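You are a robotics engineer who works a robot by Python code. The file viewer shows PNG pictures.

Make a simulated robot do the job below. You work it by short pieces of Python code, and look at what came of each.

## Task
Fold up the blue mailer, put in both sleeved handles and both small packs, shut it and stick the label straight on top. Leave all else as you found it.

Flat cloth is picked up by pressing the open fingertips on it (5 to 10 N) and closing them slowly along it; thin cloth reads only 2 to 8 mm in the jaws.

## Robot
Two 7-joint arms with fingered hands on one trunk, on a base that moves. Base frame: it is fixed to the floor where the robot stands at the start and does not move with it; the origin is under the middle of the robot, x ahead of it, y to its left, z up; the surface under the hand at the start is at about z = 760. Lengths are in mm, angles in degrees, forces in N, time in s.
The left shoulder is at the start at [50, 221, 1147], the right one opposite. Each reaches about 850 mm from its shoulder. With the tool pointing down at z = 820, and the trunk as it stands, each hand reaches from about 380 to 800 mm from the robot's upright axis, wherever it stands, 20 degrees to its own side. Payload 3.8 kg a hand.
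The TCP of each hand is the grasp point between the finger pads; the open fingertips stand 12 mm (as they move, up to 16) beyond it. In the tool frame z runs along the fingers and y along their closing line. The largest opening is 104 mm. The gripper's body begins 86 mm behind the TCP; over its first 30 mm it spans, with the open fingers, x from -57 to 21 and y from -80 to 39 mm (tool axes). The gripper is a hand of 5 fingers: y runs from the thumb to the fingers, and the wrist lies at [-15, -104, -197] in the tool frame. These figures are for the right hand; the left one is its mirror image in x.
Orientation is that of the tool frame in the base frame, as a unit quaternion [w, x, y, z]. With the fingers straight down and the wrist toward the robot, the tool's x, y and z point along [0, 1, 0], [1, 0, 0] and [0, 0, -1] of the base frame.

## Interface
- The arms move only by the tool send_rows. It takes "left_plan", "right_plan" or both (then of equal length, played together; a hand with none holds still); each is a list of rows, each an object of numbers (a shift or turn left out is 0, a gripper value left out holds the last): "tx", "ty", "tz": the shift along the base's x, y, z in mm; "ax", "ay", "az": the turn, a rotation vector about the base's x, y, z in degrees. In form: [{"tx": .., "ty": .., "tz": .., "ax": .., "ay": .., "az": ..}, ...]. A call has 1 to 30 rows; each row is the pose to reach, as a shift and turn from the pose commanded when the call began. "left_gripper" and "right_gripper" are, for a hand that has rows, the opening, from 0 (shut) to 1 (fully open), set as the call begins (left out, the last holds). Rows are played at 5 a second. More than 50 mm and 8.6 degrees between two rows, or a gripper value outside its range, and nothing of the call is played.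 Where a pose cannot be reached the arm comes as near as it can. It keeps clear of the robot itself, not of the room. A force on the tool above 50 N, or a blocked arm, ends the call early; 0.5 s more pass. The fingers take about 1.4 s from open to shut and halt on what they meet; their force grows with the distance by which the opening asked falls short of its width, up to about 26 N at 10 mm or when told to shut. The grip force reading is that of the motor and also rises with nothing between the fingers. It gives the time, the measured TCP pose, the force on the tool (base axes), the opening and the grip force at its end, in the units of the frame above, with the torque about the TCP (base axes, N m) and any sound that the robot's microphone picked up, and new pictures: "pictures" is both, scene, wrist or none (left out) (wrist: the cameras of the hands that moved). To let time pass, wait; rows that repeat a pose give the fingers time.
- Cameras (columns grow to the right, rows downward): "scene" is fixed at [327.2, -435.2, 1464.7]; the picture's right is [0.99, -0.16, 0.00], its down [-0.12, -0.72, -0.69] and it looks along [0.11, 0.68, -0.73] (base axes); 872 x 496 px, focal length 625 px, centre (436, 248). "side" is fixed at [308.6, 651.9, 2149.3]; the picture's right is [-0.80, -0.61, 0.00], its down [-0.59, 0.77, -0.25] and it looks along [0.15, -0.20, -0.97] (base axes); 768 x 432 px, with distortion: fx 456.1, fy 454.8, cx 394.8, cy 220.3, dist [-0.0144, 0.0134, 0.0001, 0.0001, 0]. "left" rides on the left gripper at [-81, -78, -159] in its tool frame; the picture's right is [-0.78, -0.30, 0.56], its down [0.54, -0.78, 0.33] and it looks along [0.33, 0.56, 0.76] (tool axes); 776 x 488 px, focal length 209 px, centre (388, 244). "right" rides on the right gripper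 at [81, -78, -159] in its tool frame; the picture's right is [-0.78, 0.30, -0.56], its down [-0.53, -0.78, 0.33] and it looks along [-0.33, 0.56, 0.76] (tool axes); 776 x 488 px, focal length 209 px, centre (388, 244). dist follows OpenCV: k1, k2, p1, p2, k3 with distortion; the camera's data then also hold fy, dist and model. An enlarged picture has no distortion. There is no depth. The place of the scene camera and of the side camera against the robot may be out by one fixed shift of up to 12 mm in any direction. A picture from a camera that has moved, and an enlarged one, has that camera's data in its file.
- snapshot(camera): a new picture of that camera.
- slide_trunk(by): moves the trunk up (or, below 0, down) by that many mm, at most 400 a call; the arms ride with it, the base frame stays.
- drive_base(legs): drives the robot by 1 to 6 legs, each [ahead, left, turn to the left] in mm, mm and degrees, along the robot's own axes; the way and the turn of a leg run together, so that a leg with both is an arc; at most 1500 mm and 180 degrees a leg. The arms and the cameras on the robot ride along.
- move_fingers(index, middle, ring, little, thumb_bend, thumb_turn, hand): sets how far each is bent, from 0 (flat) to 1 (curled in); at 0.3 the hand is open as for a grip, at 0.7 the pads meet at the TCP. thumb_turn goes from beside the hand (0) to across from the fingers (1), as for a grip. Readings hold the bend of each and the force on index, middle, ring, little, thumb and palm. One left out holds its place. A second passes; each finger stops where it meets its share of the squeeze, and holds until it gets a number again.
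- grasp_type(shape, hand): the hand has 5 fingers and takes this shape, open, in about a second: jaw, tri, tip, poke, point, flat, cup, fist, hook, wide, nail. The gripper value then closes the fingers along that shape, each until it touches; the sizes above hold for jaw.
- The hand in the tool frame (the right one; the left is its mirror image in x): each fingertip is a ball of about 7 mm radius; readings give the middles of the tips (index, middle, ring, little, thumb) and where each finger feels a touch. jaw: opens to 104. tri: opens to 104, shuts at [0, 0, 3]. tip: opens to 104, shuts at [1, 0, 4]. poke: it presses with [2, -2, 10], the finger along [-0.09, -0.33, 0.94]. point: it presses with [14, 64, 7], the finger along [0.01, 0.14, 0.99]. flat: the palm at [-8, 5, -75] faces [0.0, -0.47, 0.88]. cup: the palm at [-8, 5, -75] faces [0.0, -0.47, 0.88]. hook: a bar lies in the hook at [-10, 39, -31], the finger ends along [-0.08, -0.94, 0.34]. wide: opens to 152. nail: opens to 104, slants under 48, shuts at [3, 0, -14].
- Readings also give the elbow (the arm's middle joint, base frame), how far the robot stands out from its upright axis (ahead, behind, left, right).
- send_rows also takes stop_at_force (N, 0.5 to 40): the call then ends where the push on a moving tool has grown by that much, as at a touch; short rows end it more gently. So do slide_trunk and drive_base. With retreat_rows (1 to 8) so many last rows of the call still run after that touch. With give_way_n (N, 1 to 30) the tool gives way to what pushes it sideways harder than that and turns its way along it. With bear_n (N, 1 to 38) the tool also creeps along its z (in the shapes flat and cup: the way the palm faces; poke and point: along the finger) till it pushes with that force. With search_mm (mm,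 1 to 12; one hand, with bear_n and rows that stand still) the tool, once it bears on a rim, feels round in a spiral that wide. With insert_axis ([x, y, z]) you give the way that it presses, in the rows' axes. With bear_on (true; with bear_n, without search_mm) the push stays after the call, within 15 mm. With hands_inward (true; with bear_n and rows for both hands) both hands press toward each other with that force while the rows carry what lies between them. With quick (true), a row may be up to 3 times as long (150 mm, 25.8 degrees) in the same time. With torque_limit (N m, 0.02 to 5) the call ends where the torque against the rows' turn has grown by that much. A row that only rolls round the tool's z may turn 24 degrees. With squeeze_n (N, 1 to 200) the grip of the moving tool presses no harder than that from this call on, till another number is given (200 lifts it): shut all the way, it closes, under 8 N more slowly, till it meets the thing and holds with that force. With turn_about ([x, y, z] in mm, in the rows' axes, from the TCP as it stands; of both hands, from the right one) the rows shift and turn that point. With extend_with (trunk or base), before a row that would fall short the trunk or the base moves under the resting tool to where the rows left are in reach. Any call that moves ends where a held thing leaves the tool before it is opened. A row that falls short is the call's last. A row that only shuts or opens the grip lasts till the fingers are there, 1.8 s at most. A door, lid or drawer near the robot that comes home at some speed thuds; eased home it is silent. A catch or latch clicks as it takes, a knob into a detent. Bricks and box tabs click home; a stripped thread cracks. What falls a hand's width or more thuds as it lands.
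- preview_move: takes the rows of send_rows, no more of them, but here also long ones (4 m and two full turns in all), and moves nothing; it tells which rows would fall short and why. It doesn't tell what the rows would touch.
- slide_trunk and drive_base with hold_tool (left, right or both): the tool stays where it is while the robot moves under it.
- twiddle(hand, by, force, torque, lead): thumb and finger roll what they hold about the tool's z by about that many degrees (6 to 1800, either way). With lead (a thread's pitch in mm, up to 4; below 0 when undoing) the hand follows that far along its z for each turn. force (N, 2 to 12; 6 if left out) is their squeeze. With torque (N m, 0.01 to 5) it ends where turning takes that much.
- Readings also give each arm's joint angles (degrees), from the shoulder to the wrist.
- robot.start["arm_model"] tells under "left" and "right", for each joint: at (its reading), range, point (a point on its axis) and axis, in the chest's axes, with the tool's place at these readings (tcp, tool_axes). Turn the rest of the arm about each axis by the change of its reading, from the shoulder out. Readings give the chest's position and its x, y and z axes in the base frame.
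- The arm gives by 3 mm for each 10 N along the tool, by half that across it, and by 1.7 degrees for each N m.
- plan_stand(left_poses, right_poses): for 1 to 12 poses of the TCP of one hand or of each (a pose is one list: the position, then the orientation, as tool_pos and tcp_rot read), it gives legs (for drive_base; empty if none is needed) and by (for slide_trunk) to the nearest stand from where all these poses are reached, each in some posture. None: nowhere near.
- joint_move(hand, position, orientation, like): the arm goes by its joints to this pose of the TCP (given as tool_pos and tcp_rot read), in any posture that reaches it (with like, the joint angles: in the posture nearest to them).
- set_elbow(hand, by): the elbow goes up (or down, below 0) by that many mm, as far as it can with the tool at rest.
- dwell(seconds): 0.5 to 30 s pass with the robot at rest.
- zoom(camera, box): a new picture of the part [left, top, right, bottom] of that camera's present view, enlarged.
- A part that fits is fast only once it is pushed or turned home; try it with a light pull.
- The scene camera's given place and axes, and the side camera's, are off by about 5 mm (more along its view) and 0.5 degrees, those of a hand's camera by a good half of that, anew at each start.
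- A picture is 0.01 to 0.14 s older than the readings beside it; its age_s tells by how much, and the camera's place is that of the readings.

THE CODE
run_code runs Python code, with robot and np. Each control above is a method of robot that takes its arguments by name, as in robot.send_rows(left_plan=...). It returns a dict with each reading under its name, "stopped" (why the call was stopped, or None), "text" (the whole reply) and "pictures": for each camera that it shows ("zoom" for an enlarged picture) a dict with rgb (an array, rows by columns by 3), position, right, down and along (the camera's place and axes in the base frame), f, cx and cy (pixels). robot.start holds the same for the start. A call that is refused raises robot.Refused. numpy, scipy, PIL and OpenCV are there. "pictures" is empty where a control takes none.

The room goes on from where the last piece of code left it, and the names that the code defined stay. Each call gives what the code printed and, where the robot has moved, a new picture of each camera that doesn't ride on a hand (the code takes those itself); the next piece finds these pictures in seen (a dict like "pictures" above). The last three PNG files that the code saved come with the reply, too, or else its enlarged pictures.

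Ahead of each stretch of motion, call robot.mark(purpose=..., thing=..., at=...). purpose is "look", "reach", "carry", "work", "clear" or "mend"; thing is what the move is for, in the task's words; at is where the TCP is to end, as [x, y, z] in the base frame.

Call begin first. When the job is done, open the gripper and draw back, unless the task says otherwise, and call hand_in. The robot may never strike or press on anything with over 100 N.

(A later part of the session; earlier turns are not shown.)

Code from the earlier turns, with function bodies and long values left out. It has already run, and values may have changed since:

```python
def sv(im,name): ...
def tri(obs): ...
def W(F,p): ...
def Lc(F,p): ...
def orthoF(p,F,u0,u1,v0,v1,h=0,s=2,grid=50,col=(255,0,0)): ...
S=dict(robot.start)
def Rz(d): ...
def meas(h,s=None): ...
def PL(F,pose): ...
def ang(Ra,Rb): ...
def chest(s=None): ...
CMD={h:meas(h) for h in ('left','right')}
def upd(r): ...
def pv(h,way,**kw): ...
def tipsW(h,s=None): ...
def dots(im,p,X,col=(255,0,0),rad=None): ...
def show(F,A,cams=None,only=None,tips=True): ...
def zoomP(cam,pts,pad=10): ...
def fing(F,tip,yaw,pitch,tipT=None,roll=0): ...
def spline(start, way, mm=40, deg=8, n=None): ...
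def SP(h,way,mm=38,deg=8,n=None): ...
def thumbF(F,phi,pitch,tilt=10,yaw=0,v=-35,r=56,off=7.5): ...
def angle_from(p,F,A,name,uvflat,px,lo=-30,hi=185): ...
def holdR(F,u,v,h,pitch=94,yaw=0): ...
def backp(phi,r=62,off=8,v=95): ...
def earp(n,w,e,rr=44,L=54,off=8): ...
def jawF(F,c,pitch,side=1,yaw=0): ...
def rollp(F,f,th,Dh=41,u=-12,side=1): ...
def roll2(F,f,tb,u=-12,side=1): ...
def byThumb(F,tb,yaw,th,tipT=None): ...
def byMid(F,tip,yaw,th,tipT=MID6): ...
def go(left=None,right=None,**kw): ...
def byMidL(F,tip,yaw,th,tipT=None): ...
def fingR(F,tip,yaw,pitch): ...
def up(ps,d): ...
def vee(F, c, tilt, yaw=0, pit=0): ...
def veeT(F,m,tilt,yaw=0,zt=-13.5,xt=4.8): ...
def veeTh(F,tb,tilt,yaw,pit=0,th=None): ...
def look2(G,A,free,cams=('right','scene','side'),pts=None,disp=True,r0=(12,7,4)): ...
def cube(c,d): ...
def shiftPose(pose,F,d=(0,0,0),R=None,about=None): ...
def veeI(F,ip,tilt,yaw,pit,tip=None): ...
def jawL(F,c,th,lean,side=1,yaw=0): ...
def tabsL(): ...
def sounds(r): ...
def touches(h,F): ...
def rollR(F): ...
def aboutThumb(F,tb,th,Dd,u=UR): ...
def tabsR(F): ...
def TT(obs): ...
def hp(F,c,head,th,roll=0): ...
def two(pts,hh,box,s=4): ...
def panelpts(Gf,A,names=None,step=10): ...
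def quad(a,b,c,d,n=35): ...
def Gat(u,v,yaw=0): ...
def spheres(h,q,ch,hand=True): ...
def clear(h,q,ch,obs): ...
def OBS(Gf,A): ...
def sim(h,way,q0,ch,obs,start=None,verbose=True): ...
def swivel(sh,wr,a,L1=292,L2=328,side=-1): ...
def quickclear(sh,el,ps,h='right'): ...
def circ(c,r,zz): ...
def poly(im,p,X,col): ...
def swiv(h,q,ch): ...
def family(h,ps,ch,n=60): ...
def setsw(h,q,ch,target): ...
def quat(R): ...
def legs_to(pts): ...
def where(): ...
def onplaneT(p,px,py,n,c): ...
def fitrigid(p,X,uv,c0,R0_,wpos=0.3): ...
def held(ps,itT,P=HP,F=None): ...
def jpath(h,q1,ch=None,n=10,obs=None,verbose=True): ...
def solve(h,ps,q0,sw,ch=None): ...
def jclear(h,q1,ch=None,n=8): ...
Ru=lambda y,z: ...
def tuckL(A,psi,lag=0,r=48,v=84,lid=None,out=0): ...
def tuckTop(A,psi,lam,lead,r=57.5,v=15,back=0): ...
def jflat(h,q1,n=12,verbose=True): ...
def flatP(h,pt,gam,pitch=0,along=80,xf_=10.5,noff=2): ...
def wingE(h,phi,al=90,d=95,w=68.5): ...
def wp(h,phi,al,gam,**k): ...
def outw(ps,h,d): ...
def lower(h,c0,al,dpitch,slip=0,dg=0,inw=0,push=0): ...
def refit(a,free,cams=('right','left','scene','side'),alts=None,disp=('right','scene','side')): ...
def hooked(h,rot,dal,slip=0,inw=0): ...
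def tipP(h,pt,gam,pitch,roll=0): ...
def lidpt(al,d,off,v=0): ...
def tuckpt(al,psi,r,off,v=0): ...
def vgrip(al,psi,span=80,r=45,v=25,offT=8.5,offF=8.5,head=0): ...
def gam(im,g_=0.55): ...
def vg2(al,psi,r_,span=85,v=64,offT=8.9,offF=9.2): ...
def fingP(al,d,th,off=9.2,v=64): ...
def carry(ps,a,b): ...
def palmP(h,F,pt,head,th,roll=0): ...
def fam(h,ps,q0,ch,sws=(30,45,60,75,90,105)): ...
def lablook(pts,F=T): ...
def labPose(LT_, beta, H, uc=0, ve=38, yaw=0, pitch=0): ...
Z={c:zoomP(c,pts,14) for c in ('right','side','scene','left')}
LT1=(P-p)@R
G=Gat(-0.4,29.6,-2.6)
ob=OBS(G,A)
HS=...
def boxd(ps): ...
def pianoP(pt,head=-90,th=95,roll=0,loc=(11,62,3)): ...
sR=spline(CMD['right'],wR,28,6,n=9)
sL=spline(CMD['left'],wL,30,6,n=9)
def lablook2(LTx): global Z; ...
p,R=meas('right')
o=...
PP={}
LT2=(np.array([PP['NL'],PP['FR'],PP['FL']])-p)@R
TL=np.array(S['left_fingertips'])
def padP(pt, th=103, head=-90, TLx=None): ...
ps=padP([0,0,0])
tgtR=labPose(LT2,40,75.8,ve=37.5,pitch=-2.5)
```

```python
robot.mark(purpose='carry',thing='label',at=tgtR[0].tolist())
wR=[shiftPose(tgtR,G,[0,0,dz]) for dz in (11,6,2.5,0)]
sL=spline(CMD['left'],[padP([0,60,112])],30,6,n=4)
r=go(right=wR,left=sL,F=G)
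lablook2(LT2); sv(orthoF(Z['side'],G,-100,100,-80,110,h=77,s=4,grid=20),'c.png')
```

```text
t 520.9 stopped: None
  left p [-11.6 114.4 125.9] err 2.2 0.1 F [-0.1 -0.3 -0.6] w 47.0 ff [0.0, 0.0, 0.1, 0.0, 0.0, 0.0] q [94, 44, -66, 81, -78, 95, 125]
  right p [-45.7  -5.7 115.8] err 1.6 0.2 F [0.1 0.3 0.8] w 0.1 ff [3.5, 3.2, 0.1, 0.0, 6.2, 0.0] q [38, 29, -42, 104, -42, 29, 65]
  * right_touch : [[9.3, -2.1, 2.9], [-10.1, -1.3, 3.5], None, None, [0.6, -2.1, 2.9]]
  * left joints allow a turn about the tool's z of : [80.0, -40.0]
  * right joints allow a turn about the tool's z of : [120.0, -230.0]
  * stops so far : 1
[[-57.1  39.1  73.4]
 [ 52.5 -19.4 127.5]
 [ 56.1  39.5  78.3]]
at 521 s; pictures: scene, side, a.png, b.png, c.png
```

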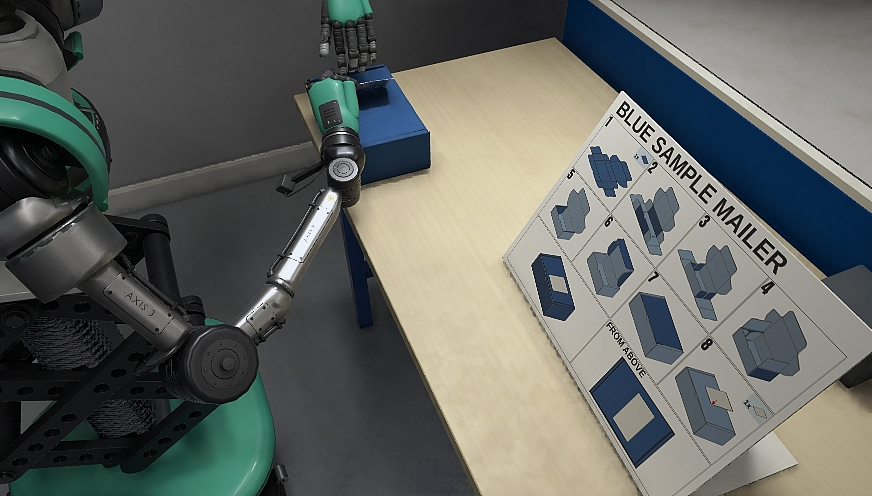

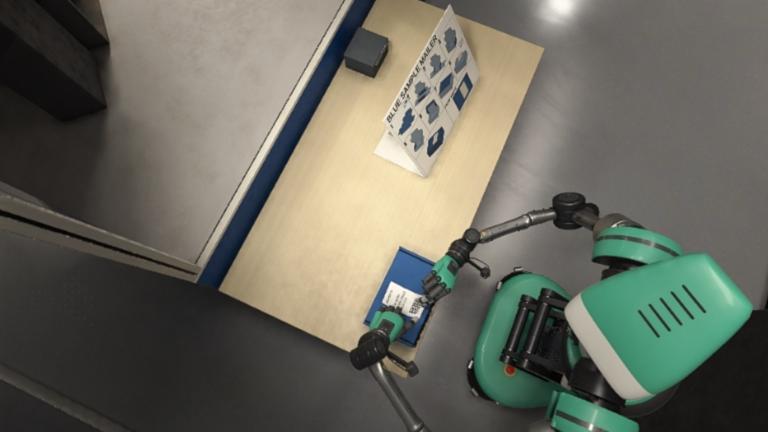

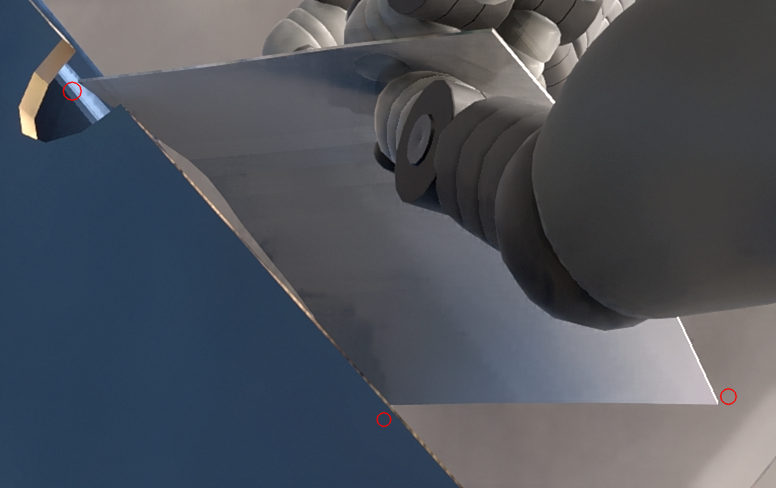

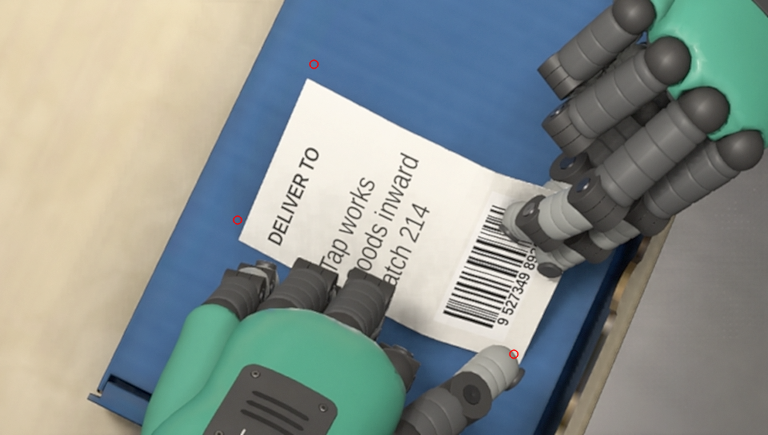

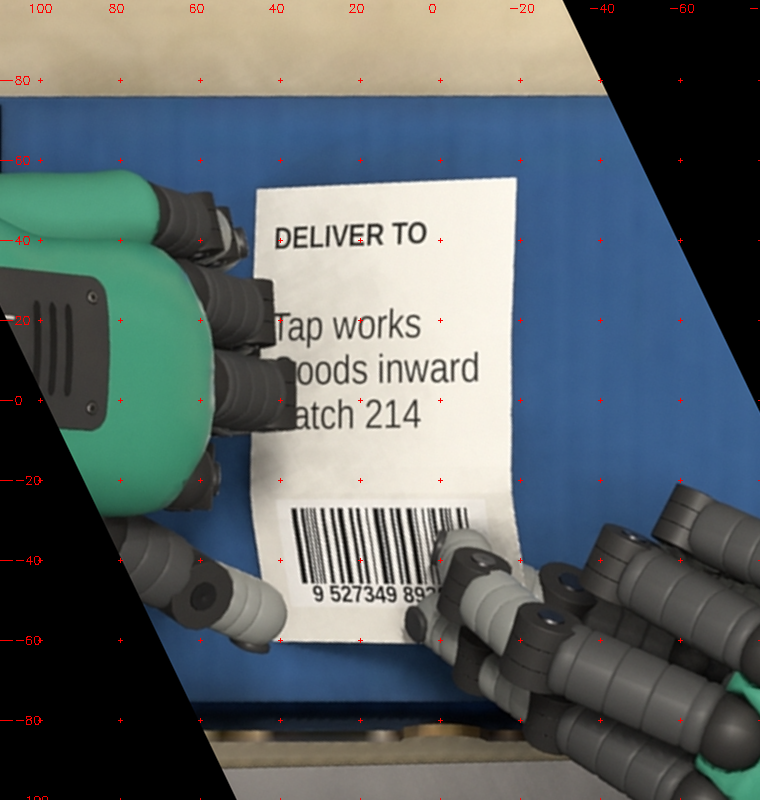

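```python
sv(orthoF(Z['left'],G,-100,100,-80,110,h=75,s=4,grid=20),'a.png'); sv(gam(Z['scene']['rgb'],0.8),'b.png'); sv(Z['left']['rgb'],'c.png')
print(Lc(G,tipsW('left')).round(1),Lc(G,tipsW('right')).round(1))
```

```text
[[-18.7  62.1 110.1]
 [ -1.8  67.9 110.5]
 [ 15.4  59.3 111.6]
 [ 36.8  55.9 127.6]
 [-49.5  49.8 161.2]] [[-52.9   1.5 113.5]
 [-36.7  -2.7 121.4]
 [-49.4 -70.8 143.1]
 [-42.3 -79.6 147.7]
 [-42.6  -8.1 108. ]]
at 521 s; pictures: a.png, b.png, c.png
```

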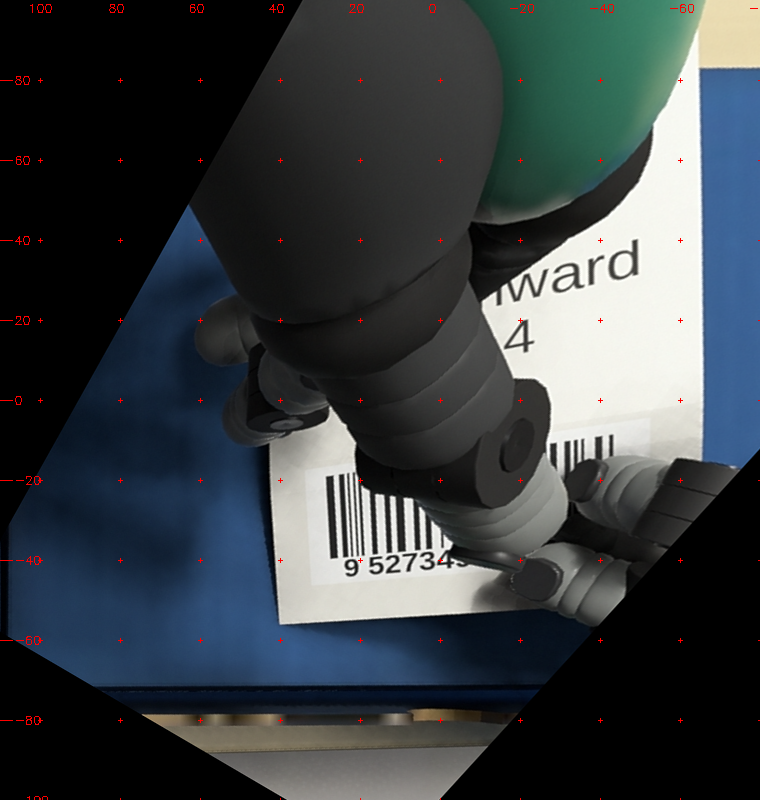

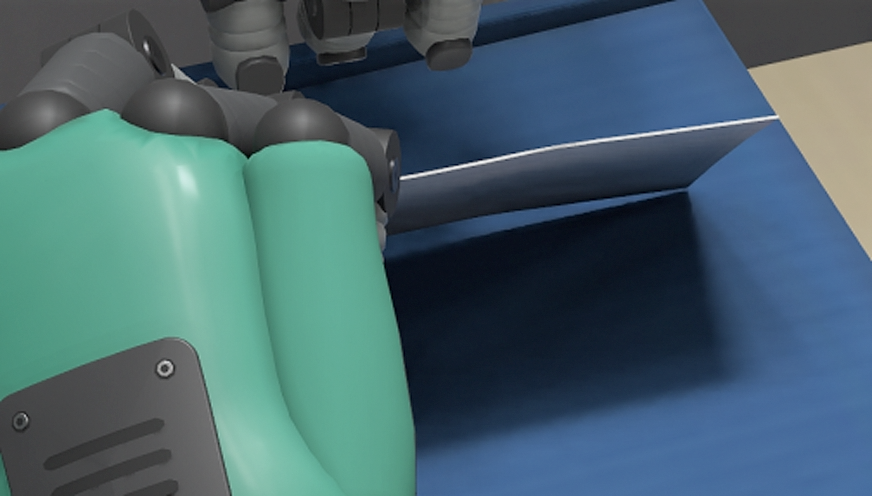

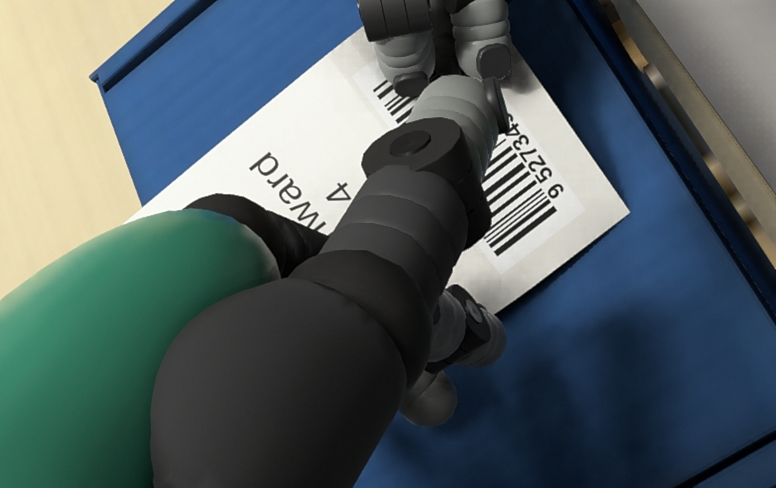

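```python
c0=meas('right')
wR=[shiftPose(c0,G,d,Rz(-0.4*k),[0,40,77]) for d,k in (([1.5,-3,0.5],0.4),([3,-6,0],0.8),([3.5,-7,-1.5],1))]
sL=spline(CMD['left'],[padP([1,44,104])],30,6,n=3)
robot.mark(purpose='work',thing='label',at=padP([0,31,84])[0].tolist())
r=go(right=wR,left=sL,F=G); print(Lc(G,tipsW('left')).round(1))
lablook2(LT2); sv(orthoF(Z['side'],G,-100,100,-80,110,h=77,s=4,grid=20),'a.png'); sv(orthoF(Z['left'],G,-100,100,-80,120,h=75,s=4,grid=20),'b.png'); sv(gam(Z['scene']['rgb'],0.8),'c.png')
```

```text
t 522.0 stopped: None
  left p [ -9.9  98.8 118.7] err 1.5 0.1 F [ 0.1 -0.3 -1. ] w 47.0 ff [0.1, 0.1, 0.0, 0.1, 0.1, 0.0] q [94, 43, -67, 81, -79, 93, 127]
  right p [-42.6 -11.8 113.5] err 1.0 0.2 F [0.5 0.6 0.5] w 0.1 ff [3.5, 3.1, 0.0, 0.0, 6.1, 0.1] q [38, 30, -41, 103, -41, 30, 64]
  * right_touch : [[9.3, -3.5, 3.8], [-10.1, -1.2, 3.2], None, None, [0.2, -2.8, 3.1]]
  * left joints allow a turn about the tool's z of : [80.0, -40.0]
  * right joints allow a turn about the tool's z of : [130.0, -220.0]
  * stops so far : 1
[[-1.700e+01  4.650e+01  1.029e+02]
 [-1.000e-01  5.230e+01  1.033e+02]
 [ 1.710e+01  4.370e+01  1.044e+02]
 [ 3.930e+01  3.850e+01  1.216e+02]
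 [-4.780e+01  3.430e+01  1.540e+02]]
[[-53.8  33.   71.1]
 [ 55.6 -25.8 125.3]
 [ 59.4  33.1  76. ]]
at 522 s; pictures: scene, side, a.png, b.png, c.png
```

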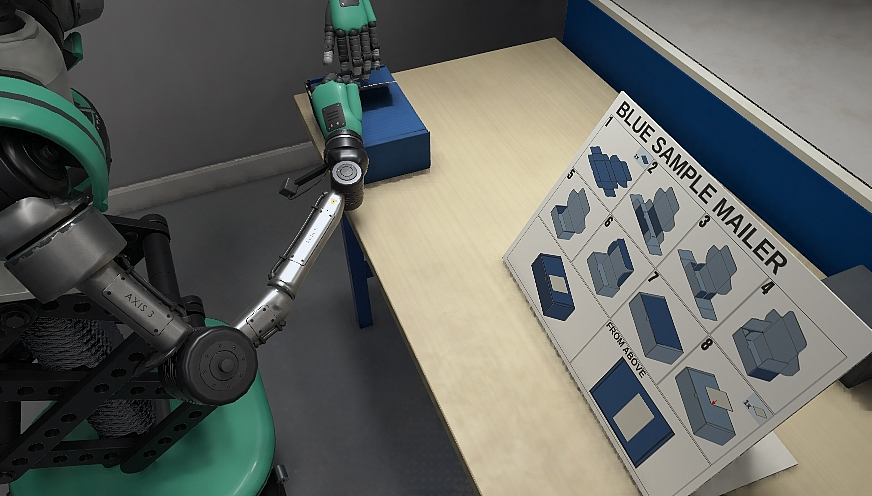

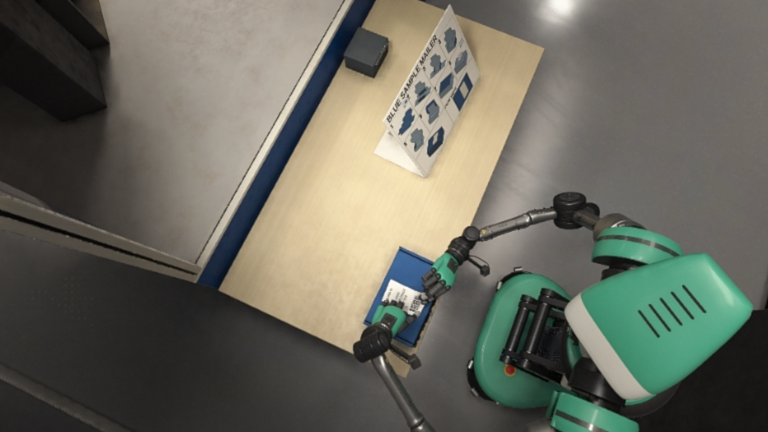

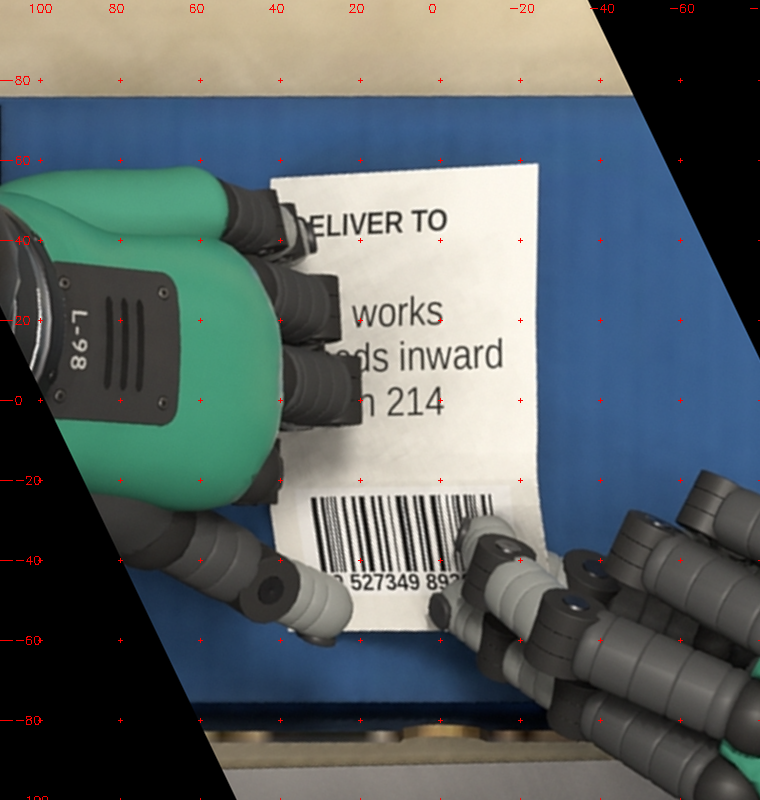

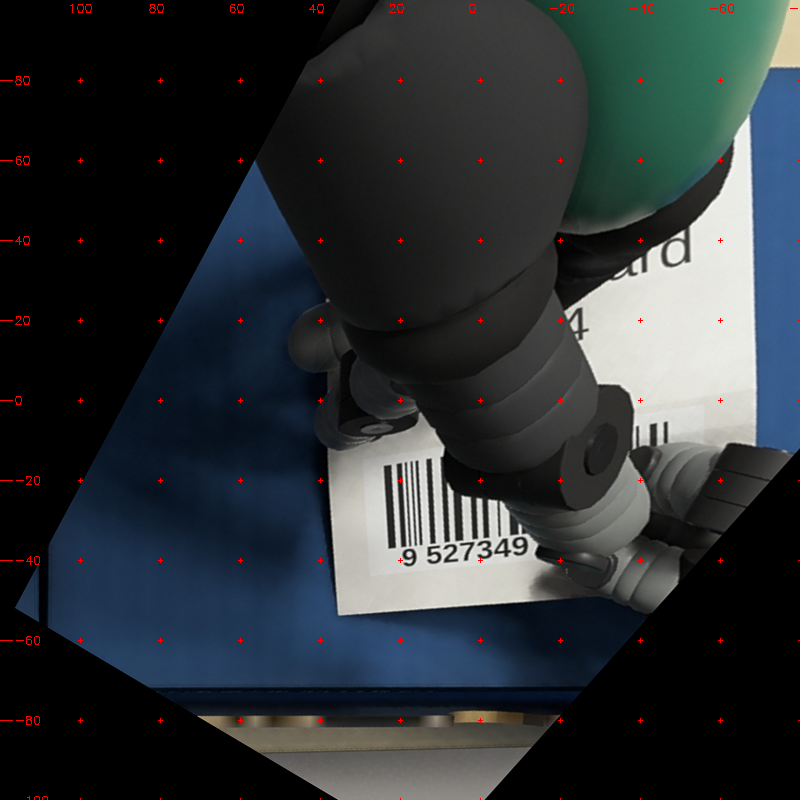

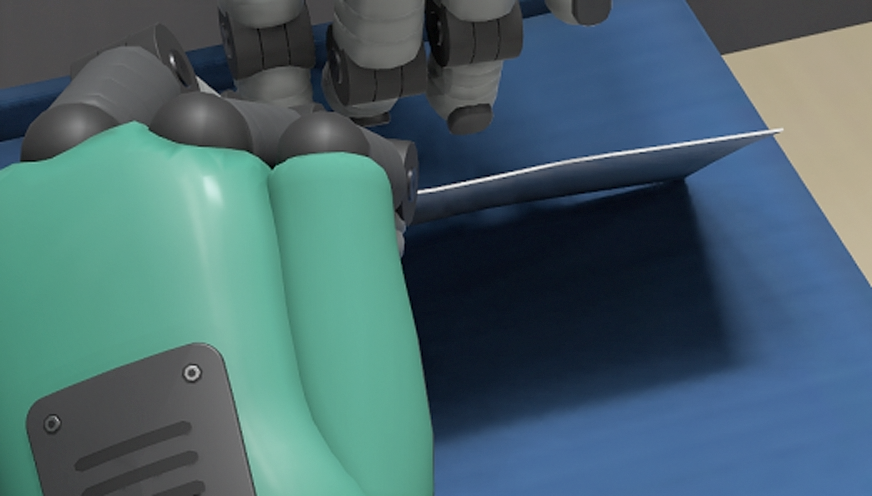

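```python
c0=CMD['right']
wR=[shiftPose(c0,G,[0,0,0],Rz(-0.8)),shiftPose(c0,G,[0,-0.5,0],Rz(-1.4))]; wR+=[wR[-1]]*3
wL=[padP([1,38,99]),padP([1,34,94]),padP([1,32.5,88]),padP([1,32,83]),padP([1,32,79])]
r=go(right=wR,left=wL,F=G,stop_at_force=8); print(Lc(G,tipsW('left')).round(1)); touches('left',G)
lablook2(LT2); sv(orthoF(Z['side'],G,-100,100,-80,110,h=77,s=4,grid=20),'a.png'); sv(orthoF(Z['left'],G,-100,100,-80,120,h=75,s=4,grid=20),'b.png'); sv(gam(Z['scene']['rgb'],0.8),'c.png')
```

```text
t 523.9 stopped: stopped in row 5 (left hand): the force on the tool changed by as much as was asked; the commanded pose now lies on the row's line, as far along as the tool got
  left p [-9.8 86.7 99.5] err 0.0 0.0 F [1.  0.7 0.5] w 45.3 ff [0.4, 0.0, 0.9, 0.1, 0.1, 0.0] q [92, 42, -67, 82, -80, 91, 127]
  right p [-42.7 -12.2 114. ] err 0.0 0.0 F [-0.1 -0.3 -0.4] w 0.1 ff [4.6, 2.1, 0.0, 0.0, 6.8, 0.1] q [37, 30, -41, 105, -42, 28, 64]
  * left_touch : [[-8.1, 66.4, 7.5], None, [32.3, 62.3, 7.1], None, None]
  * right_touch : [[7.6, -2.9, 3.6], [-9.0, -2.1, 1.7], None, None, [0.4, -2.9, 3.6]]
  * left joints allow a turn about the tool's z of : [310.0, -40.0]
  * right joints allow a turn about the tool's z of : [120.0, -230.0]
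  * stops so far : 1
  * stopped in row 5 (left hand) : the force on the tool changed by as much as was asked; the commanded pose now lies on the row's line, as far along as the tool got
[[-17.9  29.5  84.6]
 [  0.5  40.2  83.6]
 [ 17.1  29.3  84.9]
 [ 38.5  28.7 103.4]
 [-48.1  22.6 135.1]]
left touch [[-19.4, 23.6, 78.2], None, [21.1, 27.4, 77.1], None, None]
[[-52.5  33.   71.6]
 [ 55.1 -29.2 125.7]
 [ 60.6  29.5  76.4]]
at 524 s; pictures: scene, side, a.png, b.png, c.png
```

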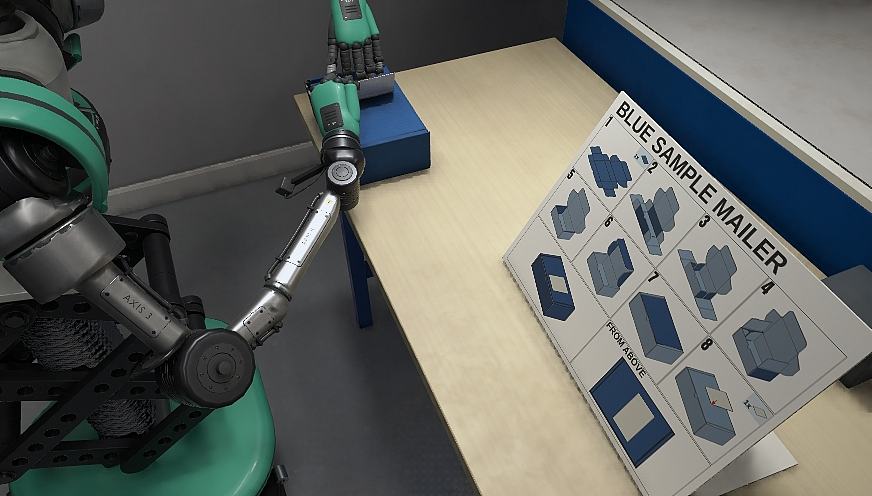

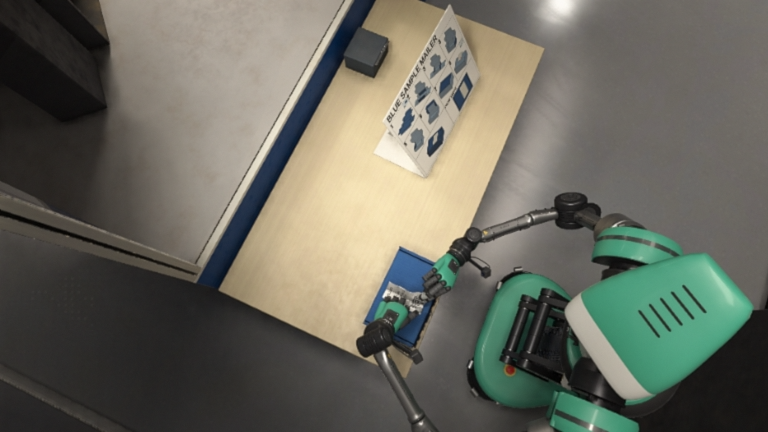

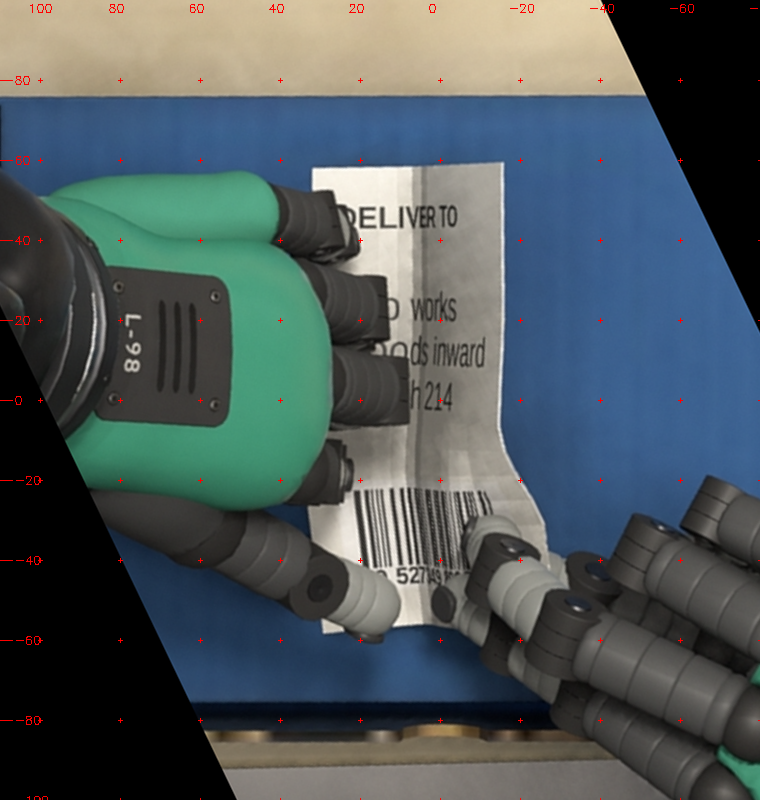

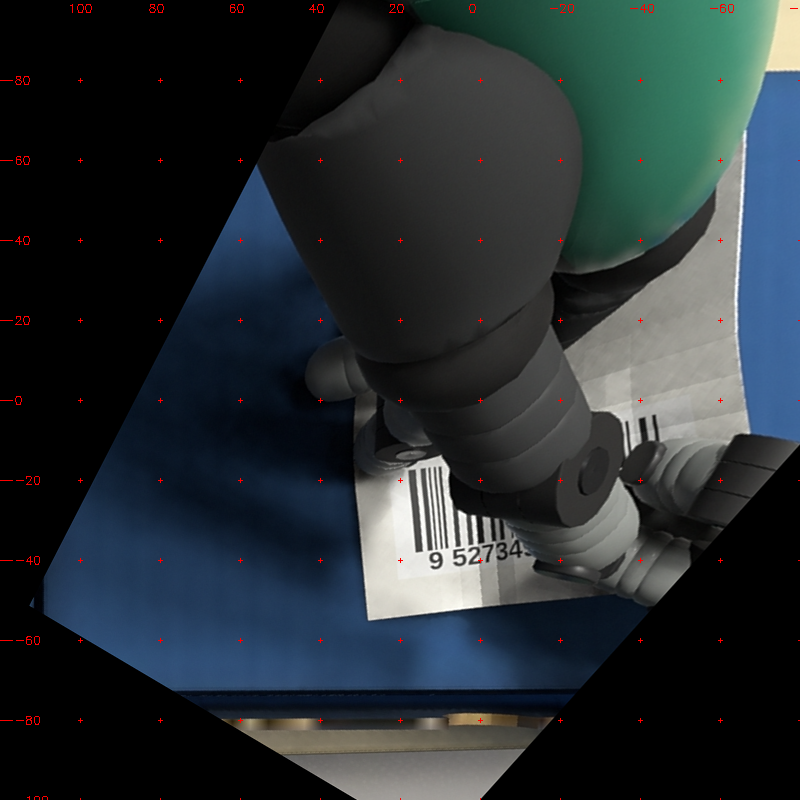

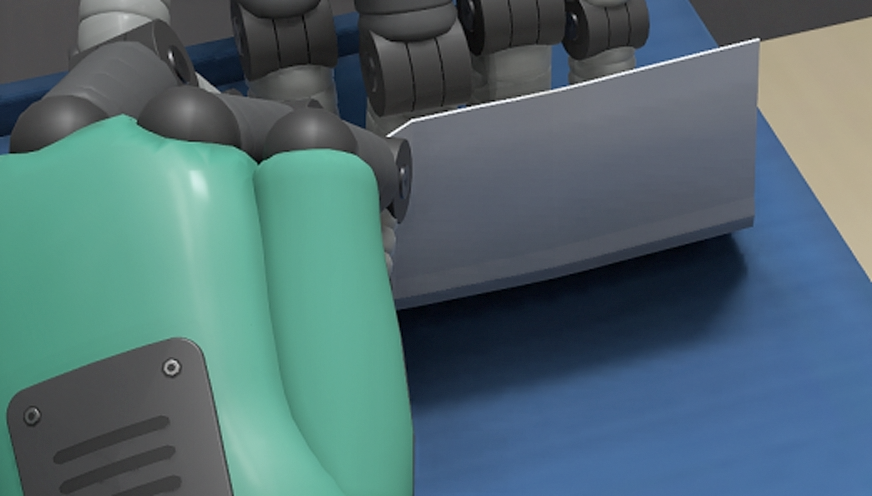

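```python
c0=CMD['right']; zG=PL(G,c0)[1][:,2]
wR=[c0,c0]+[shiftPose(c0,G,-zG*s_+[0,0,dz]) for s_,dz in ((8,1),(20,2),(35,4),(55,8),(80,16),(105,26))]
l0=CMD['left']; wL=[shiftPose(l0,G,[0,0,-2.5])]*len(wR)
print([boxd(p_).min() for p_ in wR]); pv('right',wR)
robot.mark(purpose='clear',thing='label',at=wR[-1][0].tolist())
r=go(right=wR,left=wL,right_gripper=0.17,F=G); print(Lc(G,tipsW('left')).round(1)); touches('left',G)
def lidlook(h=77):
    global Z
    pts=W(G,np.array([[u_,v_,78] for u_ in(-85,85) for v_ in(-130,130)]))
    Z={c:zoomP(c,pts,4) for c in ('side','scene')}
    for c in ('left','right'): Z[c]=zoomP(c,W(G,np.array([[u_,v_,h_] for u_ in(-80,80) for v_ in(-60,50) for h_ in (72,95)])),4)
    sv(orthoF(Z['side'],G,-100,100,-145,145,h=h,s=3,grid=20),'a.png'); sv(gam(Z['scene']['rgb'],0.8),'b.png'); sv(gam(Z['right']['rgb'],0.8),'c.png')
lidlook()
```

```text
[np.int64(12), np.int64(12), np.int64(16), np.int64(21), np.int64(28), np.int64(39), np.int64(57), np.int64(77)]
every row is in reach
t 526.7 stopped: None
  left p [-8.9 85.6 98.9] err 2.4 0.2 F [ 0.7 -0.1  3.2] w 47.7 ff [0.0, 2.7, 0.0, 0.1, 0.0, 0.0] q [92, 42, -67, 82, -80, 91, 127]
  right p [-91.3 -99.3 175. ] err 1.5 0.2 F [ 0.5 -0.5  0.3] w 18.7 ff [0.1, 0.0, 0.1, 0.0, 0.9, 0.0] q [26, 49, -28, 124, -33, 27, 69]
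  * left_touch : [None, [14.7, 49.4, 12.3], None, None, None]
  * right_touch : [None, None, None, None, [0.6, -12.3, 4.4]]
  * left joints allow a turn about the tool's z of : [310.0, -40.0]
  * right joints allow a turn about the tool's z of : [70.0, -200.0]
  * stops so far : 1
[[-16.   37.1  82.8]
 [  1.2  39.   83.7]
 [ 16.8  29.9  85. ]
 [ 39.5  27.7 103. ]
 [-47.1  21.5 134.5]]
left touch [None, [4.4, 40.1, 75.4], None, None, None]
at 527 s; pictures: scene, side, a.png, b.png, c.png
```

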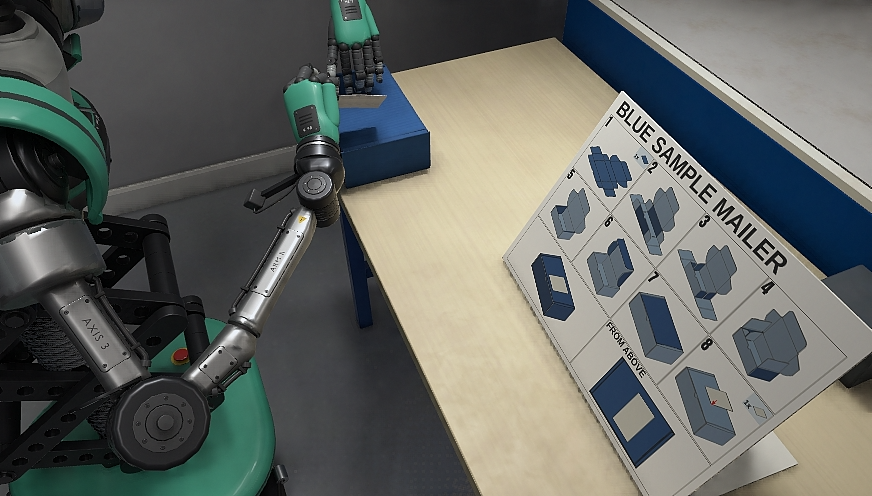

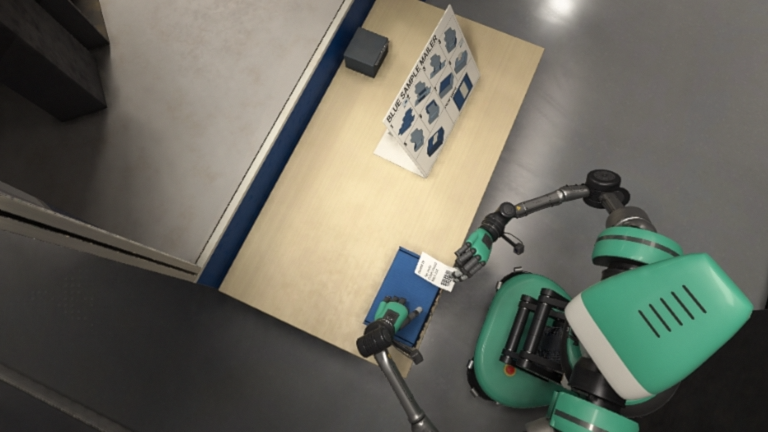

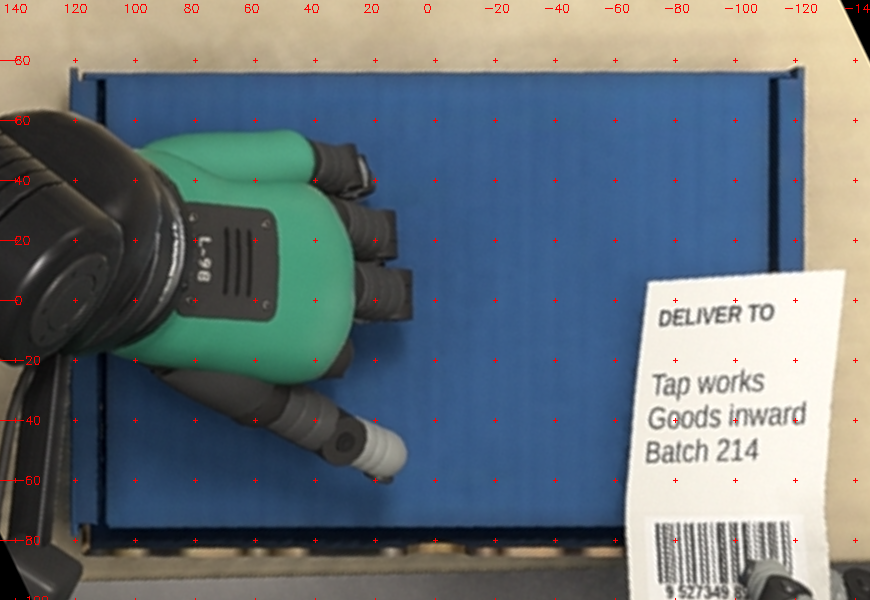

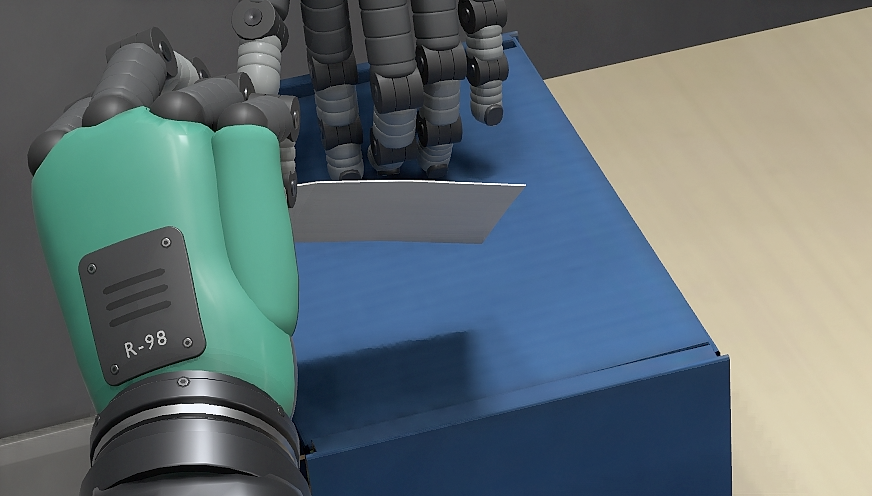

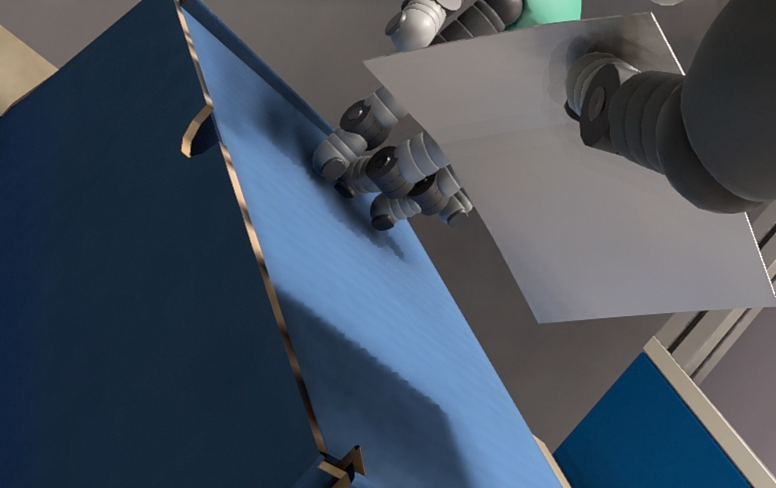

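```python
tp=tipsW('right')[[0,1,4]]
pts=np.vstack([tp+d for d in ([25,0,0],[-25,0,0],[0,25,0],[0,-25,0],[0,0,25],[0,0,-25])])
for c,n in (('left','a'),('side','b'),('right','c')): sv(gam(zoomP(c,pts,3)['rgb'],0.75),n+'.png')
print(S['right_fingertips'],S['right_bend'])
```

```text
[[7.6, 15.2, 4.1], [-10.3, 15.7, 4.1], [-24.8, -6.8, -56.4], [-36.0, -7.5, -62.3], [0.8, -18.4, 2.7]] [0.63, 0.63, 0.95, 0.96, 0.62, 1.0]
at 527 s; pictures: a.png, b.png, c.png
```

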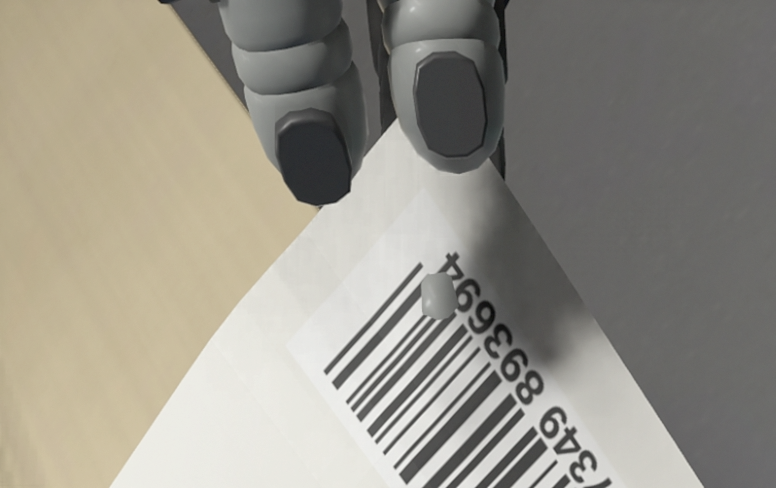

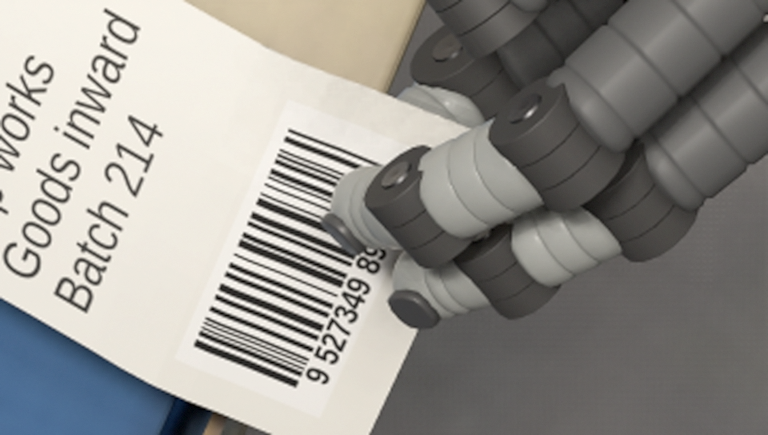

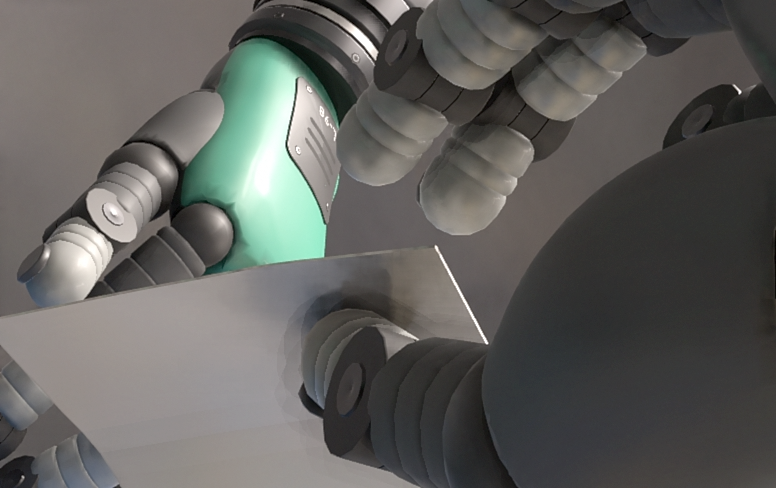

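```python
p,R=meas('right'); P=p+(LT2+[0,-10,0])@R.T; pts=np.vstack([P,p[None]])
Z={c:zoomP(c,pts,12) for c in ('right','side','scene','left')}
for c,n in (('right','a'),('side','b'),('left','c')): sv(gam(Z[c]['rgb'],0.8),n+'.png')
```

```text
at 527 s; pictures: a.png, b.png, c.png
```

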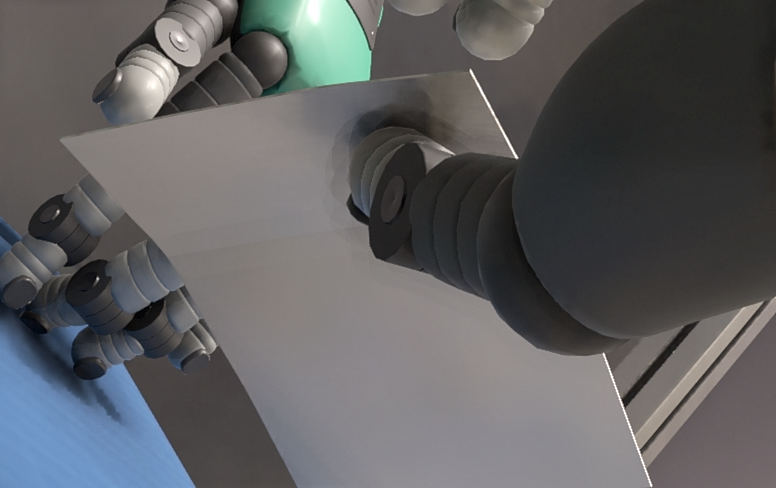

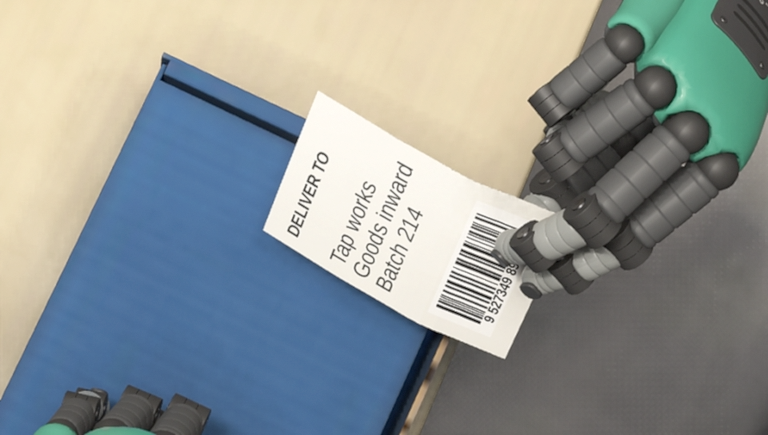

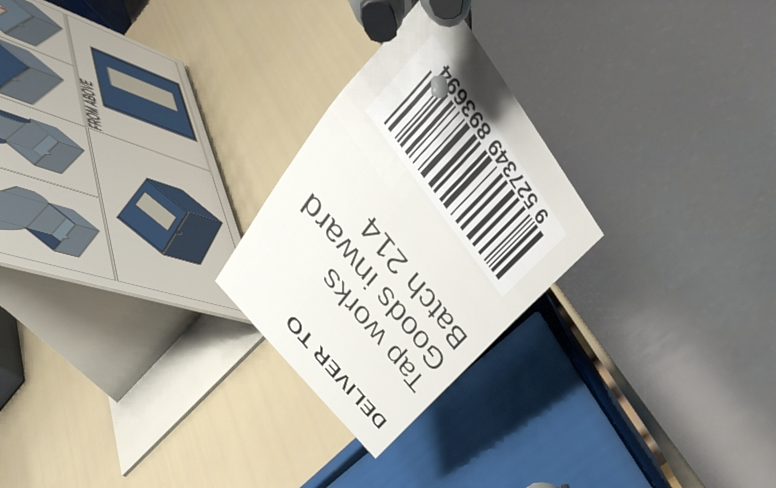

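```python
o={'NL':{'right':(61,139),'side':(505,358),'left':(604,235)},'FR':{'side':(319,91),'left':(216,281)},'FL':{'side':(263,229),'left':(376,458)},'K1':{'right':(160,250),'side':(426,326)},'K2':{'right':(243,385),'side':(343,285)},'KR':{'side':(479,182),'left':(336,97)}}
PP={}
for k,d in o.items():
    X=tri([(Z[c],d[c]) for c in d]); PP[k]=X[0]; print(k,Lc(G,X[0]).round(1),X[1],((X[0]-p)@R).round(1))
print(Lc(G,tri([(Z[c],o['NL'][c]) for c in ('side','left')])[0]),Lc(G,tri([(Z[c],o['NL'][c]) for c in ('side','right')])[0]))
print(np.linalg.norm(PP['NL']-PP['FL']),np.linalg.norm(PP['FR']-PP['FL']))
NLs=tri([(Z[c],o['NL'][c]) for c in ('side','left')])[0]
LT3=(np.array([NLs,PP['FR'],PP['FL']])-p)@R
HS[0]=((0.8,-18.4,2.7),7.5); HS[1]=((2,-24,-15),10.5); HS[2]=((0,-34,-49),13.5); HS[3]=((7,-29,-70),18.5)
for beta in (25,30,35,40,45):
    ps=labPose(LT3,beta,76.5,pitch=-2.5); p_,R_=PL(G,ps); print(beta,p_.round(1),'th %.0f'%np.degrees(np.arcsin(-R_[2,2])),'head %.0f'%np.degrees(np.arctan2(R_[1,2],R_[0,2])),'xz %.2f'%R_[2,0],boxd(ps),'wrist',(p_+R_@[-15,-104,-197]).round(),'thumb',(p_+R_@HS[0][0]).round())
```

```text
NL [-105.   -61.2  121.4] [1.3, 2.3, 1.2] [ 43.5 -27.2  43.4]
FR [   9.  -119.2  164.7] [1.7, 1.7] [-90.8 -35.6  32.2]
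FL [  6.5 -66.3 111. ] [1.2, 1.2] [-52.2 -58.2  92.8]
K1 [-70.9 -59.4 120.3] [2.0, 2.0] [ 14.6 -33.3  60.6]
K2 [-32.5 -61.8 114.5] [3.0, 3.0] [-17.8 -46.3  77.9]
KR [ -62.8 -111.1  177.2] [3.0, 3.0] [-29.6  -8.4   2.3]
[-105.33762982  -59.94578157  123.08308336] [-105.55912416  -61.06241899  121.03498637]
112.04208846198955 75.36261644847619
25 [-47.2 -16.9 110.8] th -3 head 64 xz -0.35 [  7  -2 -15 -19 -13 -13  15  43  53  25  27] wrist [ -86. -212.   10.] thumb [-41. -16.  93.]
30 [-47.4 -13.5 115.4] th 2 head 64 xz -0.39 [ 12   4  -6  -9  -5 -13  17  48  55  35  39] wrist [ -87. -217.   32.] thumb [-41. -14.  98.]
35 [-47.6  -9.7 119.7] th 6 head 64 xz -0.42 [17 10  2  1  6 -6 18 51 56 46 50] wrist [ -87. -219.   54.] thumb [-41. -12. 103.]
40 [-47.8  -5.6 123.7] th 11 head 63 xz -0.45 [21 16 11 11 18  6 19 51 57 56 61] wrist [ -88. -220.   76.] thumb [-41.  -9. 107.]
45 [-47.9  -1.1 127.3] th 15 head 62 xz -0.48 [25 21 20 21 29 19 25 52 58 65 71] wrist [ -89. -219.   99.] thumb [-41.  -7. 111.]
at 527 s; pictures: none, as the robot has not moved
```

```python
hovR=labPose(LT3,50,88,ve=42.5,pitch=-2.5)
TR=np.array(S['right_fingertips'])
print('hover',PL(G,hovR)[0].round(1),Lc(G,hovR[0]+TR@hovR[1].T).round().tolist())
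low=shiftPose(labPose(LT3,50,76.8,ve=42.5,pitch=-2.5),G,[0,-13,-17]); print('low',boxd(low),Lc(G,low[0]+TR@low[1].T).round().tolist())
wR=[shiftPose(labPose(LT3,47,110,ve=42.5,pitch=-2.5),G,[-12,-35,0]),hovR]
sR=spline(CMD['right'],wR,25,6,n=7)
wL=[padP([5,45,104],105),padP([19,82,115],107)]; sL=spline(CMD['left'],wL,25,6,n=4); sL+=[sL[-1]]*3
for a_,b_ in zip(sR,sL):
    lab=a_[0]+np.vstack([LT3,(LT3[0]+LT3[2])/2,TR[:2]])@a_[1].T; tl=b_[0]+np.vstack([TL,TL[:4]+[0,12,-25]])@b_[1].T
    print(boxd(a_).min(),Lc(G,lab)[:,2].min().round(),np.linalg.norm(lab[:,None]-tl[None],axis=2).min().round(),end=' | ')
print()
qs=sim('right',[sR[3],hovR,low],S['right_joint angles'],chest(),ob); ql=sim('left',[sL[-1],padP([19,20,84],107)],S['left_joint angles'],chest(),ob)
pv('right',sR); pv('left',sL)
```

```text
hover [-48.1   8.1 142. ] [[-58.0, 21.0, 149.0], [-43.0, 17.0, 158.0], [-51.0, -48.0, 168.0], [-44.0, -56.0, 175.0], [-41.0, 1.0, 126.0]]
low [12 10 11 14 23 19 30 59 61 57 64] [[-58.0, 8.0, 121.0], [-43.0, 4.0, 130.0], [-51.0, -61.0, 140.0], [-44.0, -69.0, 147.0], [-41.0, -12.0, 98.0]]
69 114.0 70.0 | 67 114.0 64.0 | 63 114.0 63.0 | 58 110.0 65.0 | 54 104.0 55.0 | 47 95.0 50.0 | 38 86.0 49.0 | 
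[ 39  37 -39 113 -41  30  65] err 0/0 elb [-356 -438   78] {}
[ 45  31 -46 106 -45  28  65] err 0/0 elb [-327 -410   77] {'box': (34, 'wr')}
[ 41  31 -43 104 -44  32  60] err 0/0 elb [-344 -409   66] {'box': (21, 'wr'), 'table': (68, 'wr')}
[102  42 -76  74 -76  95 121] err 0/0 elb [-248  341  288] {}
[103  38 -83  76 -75  87 127] err 0/0 elb [-233  320  288] {'box': (56, 'hb')}
every row is in reach
every row is in reach
at 527 s; pictures: scene, side
```

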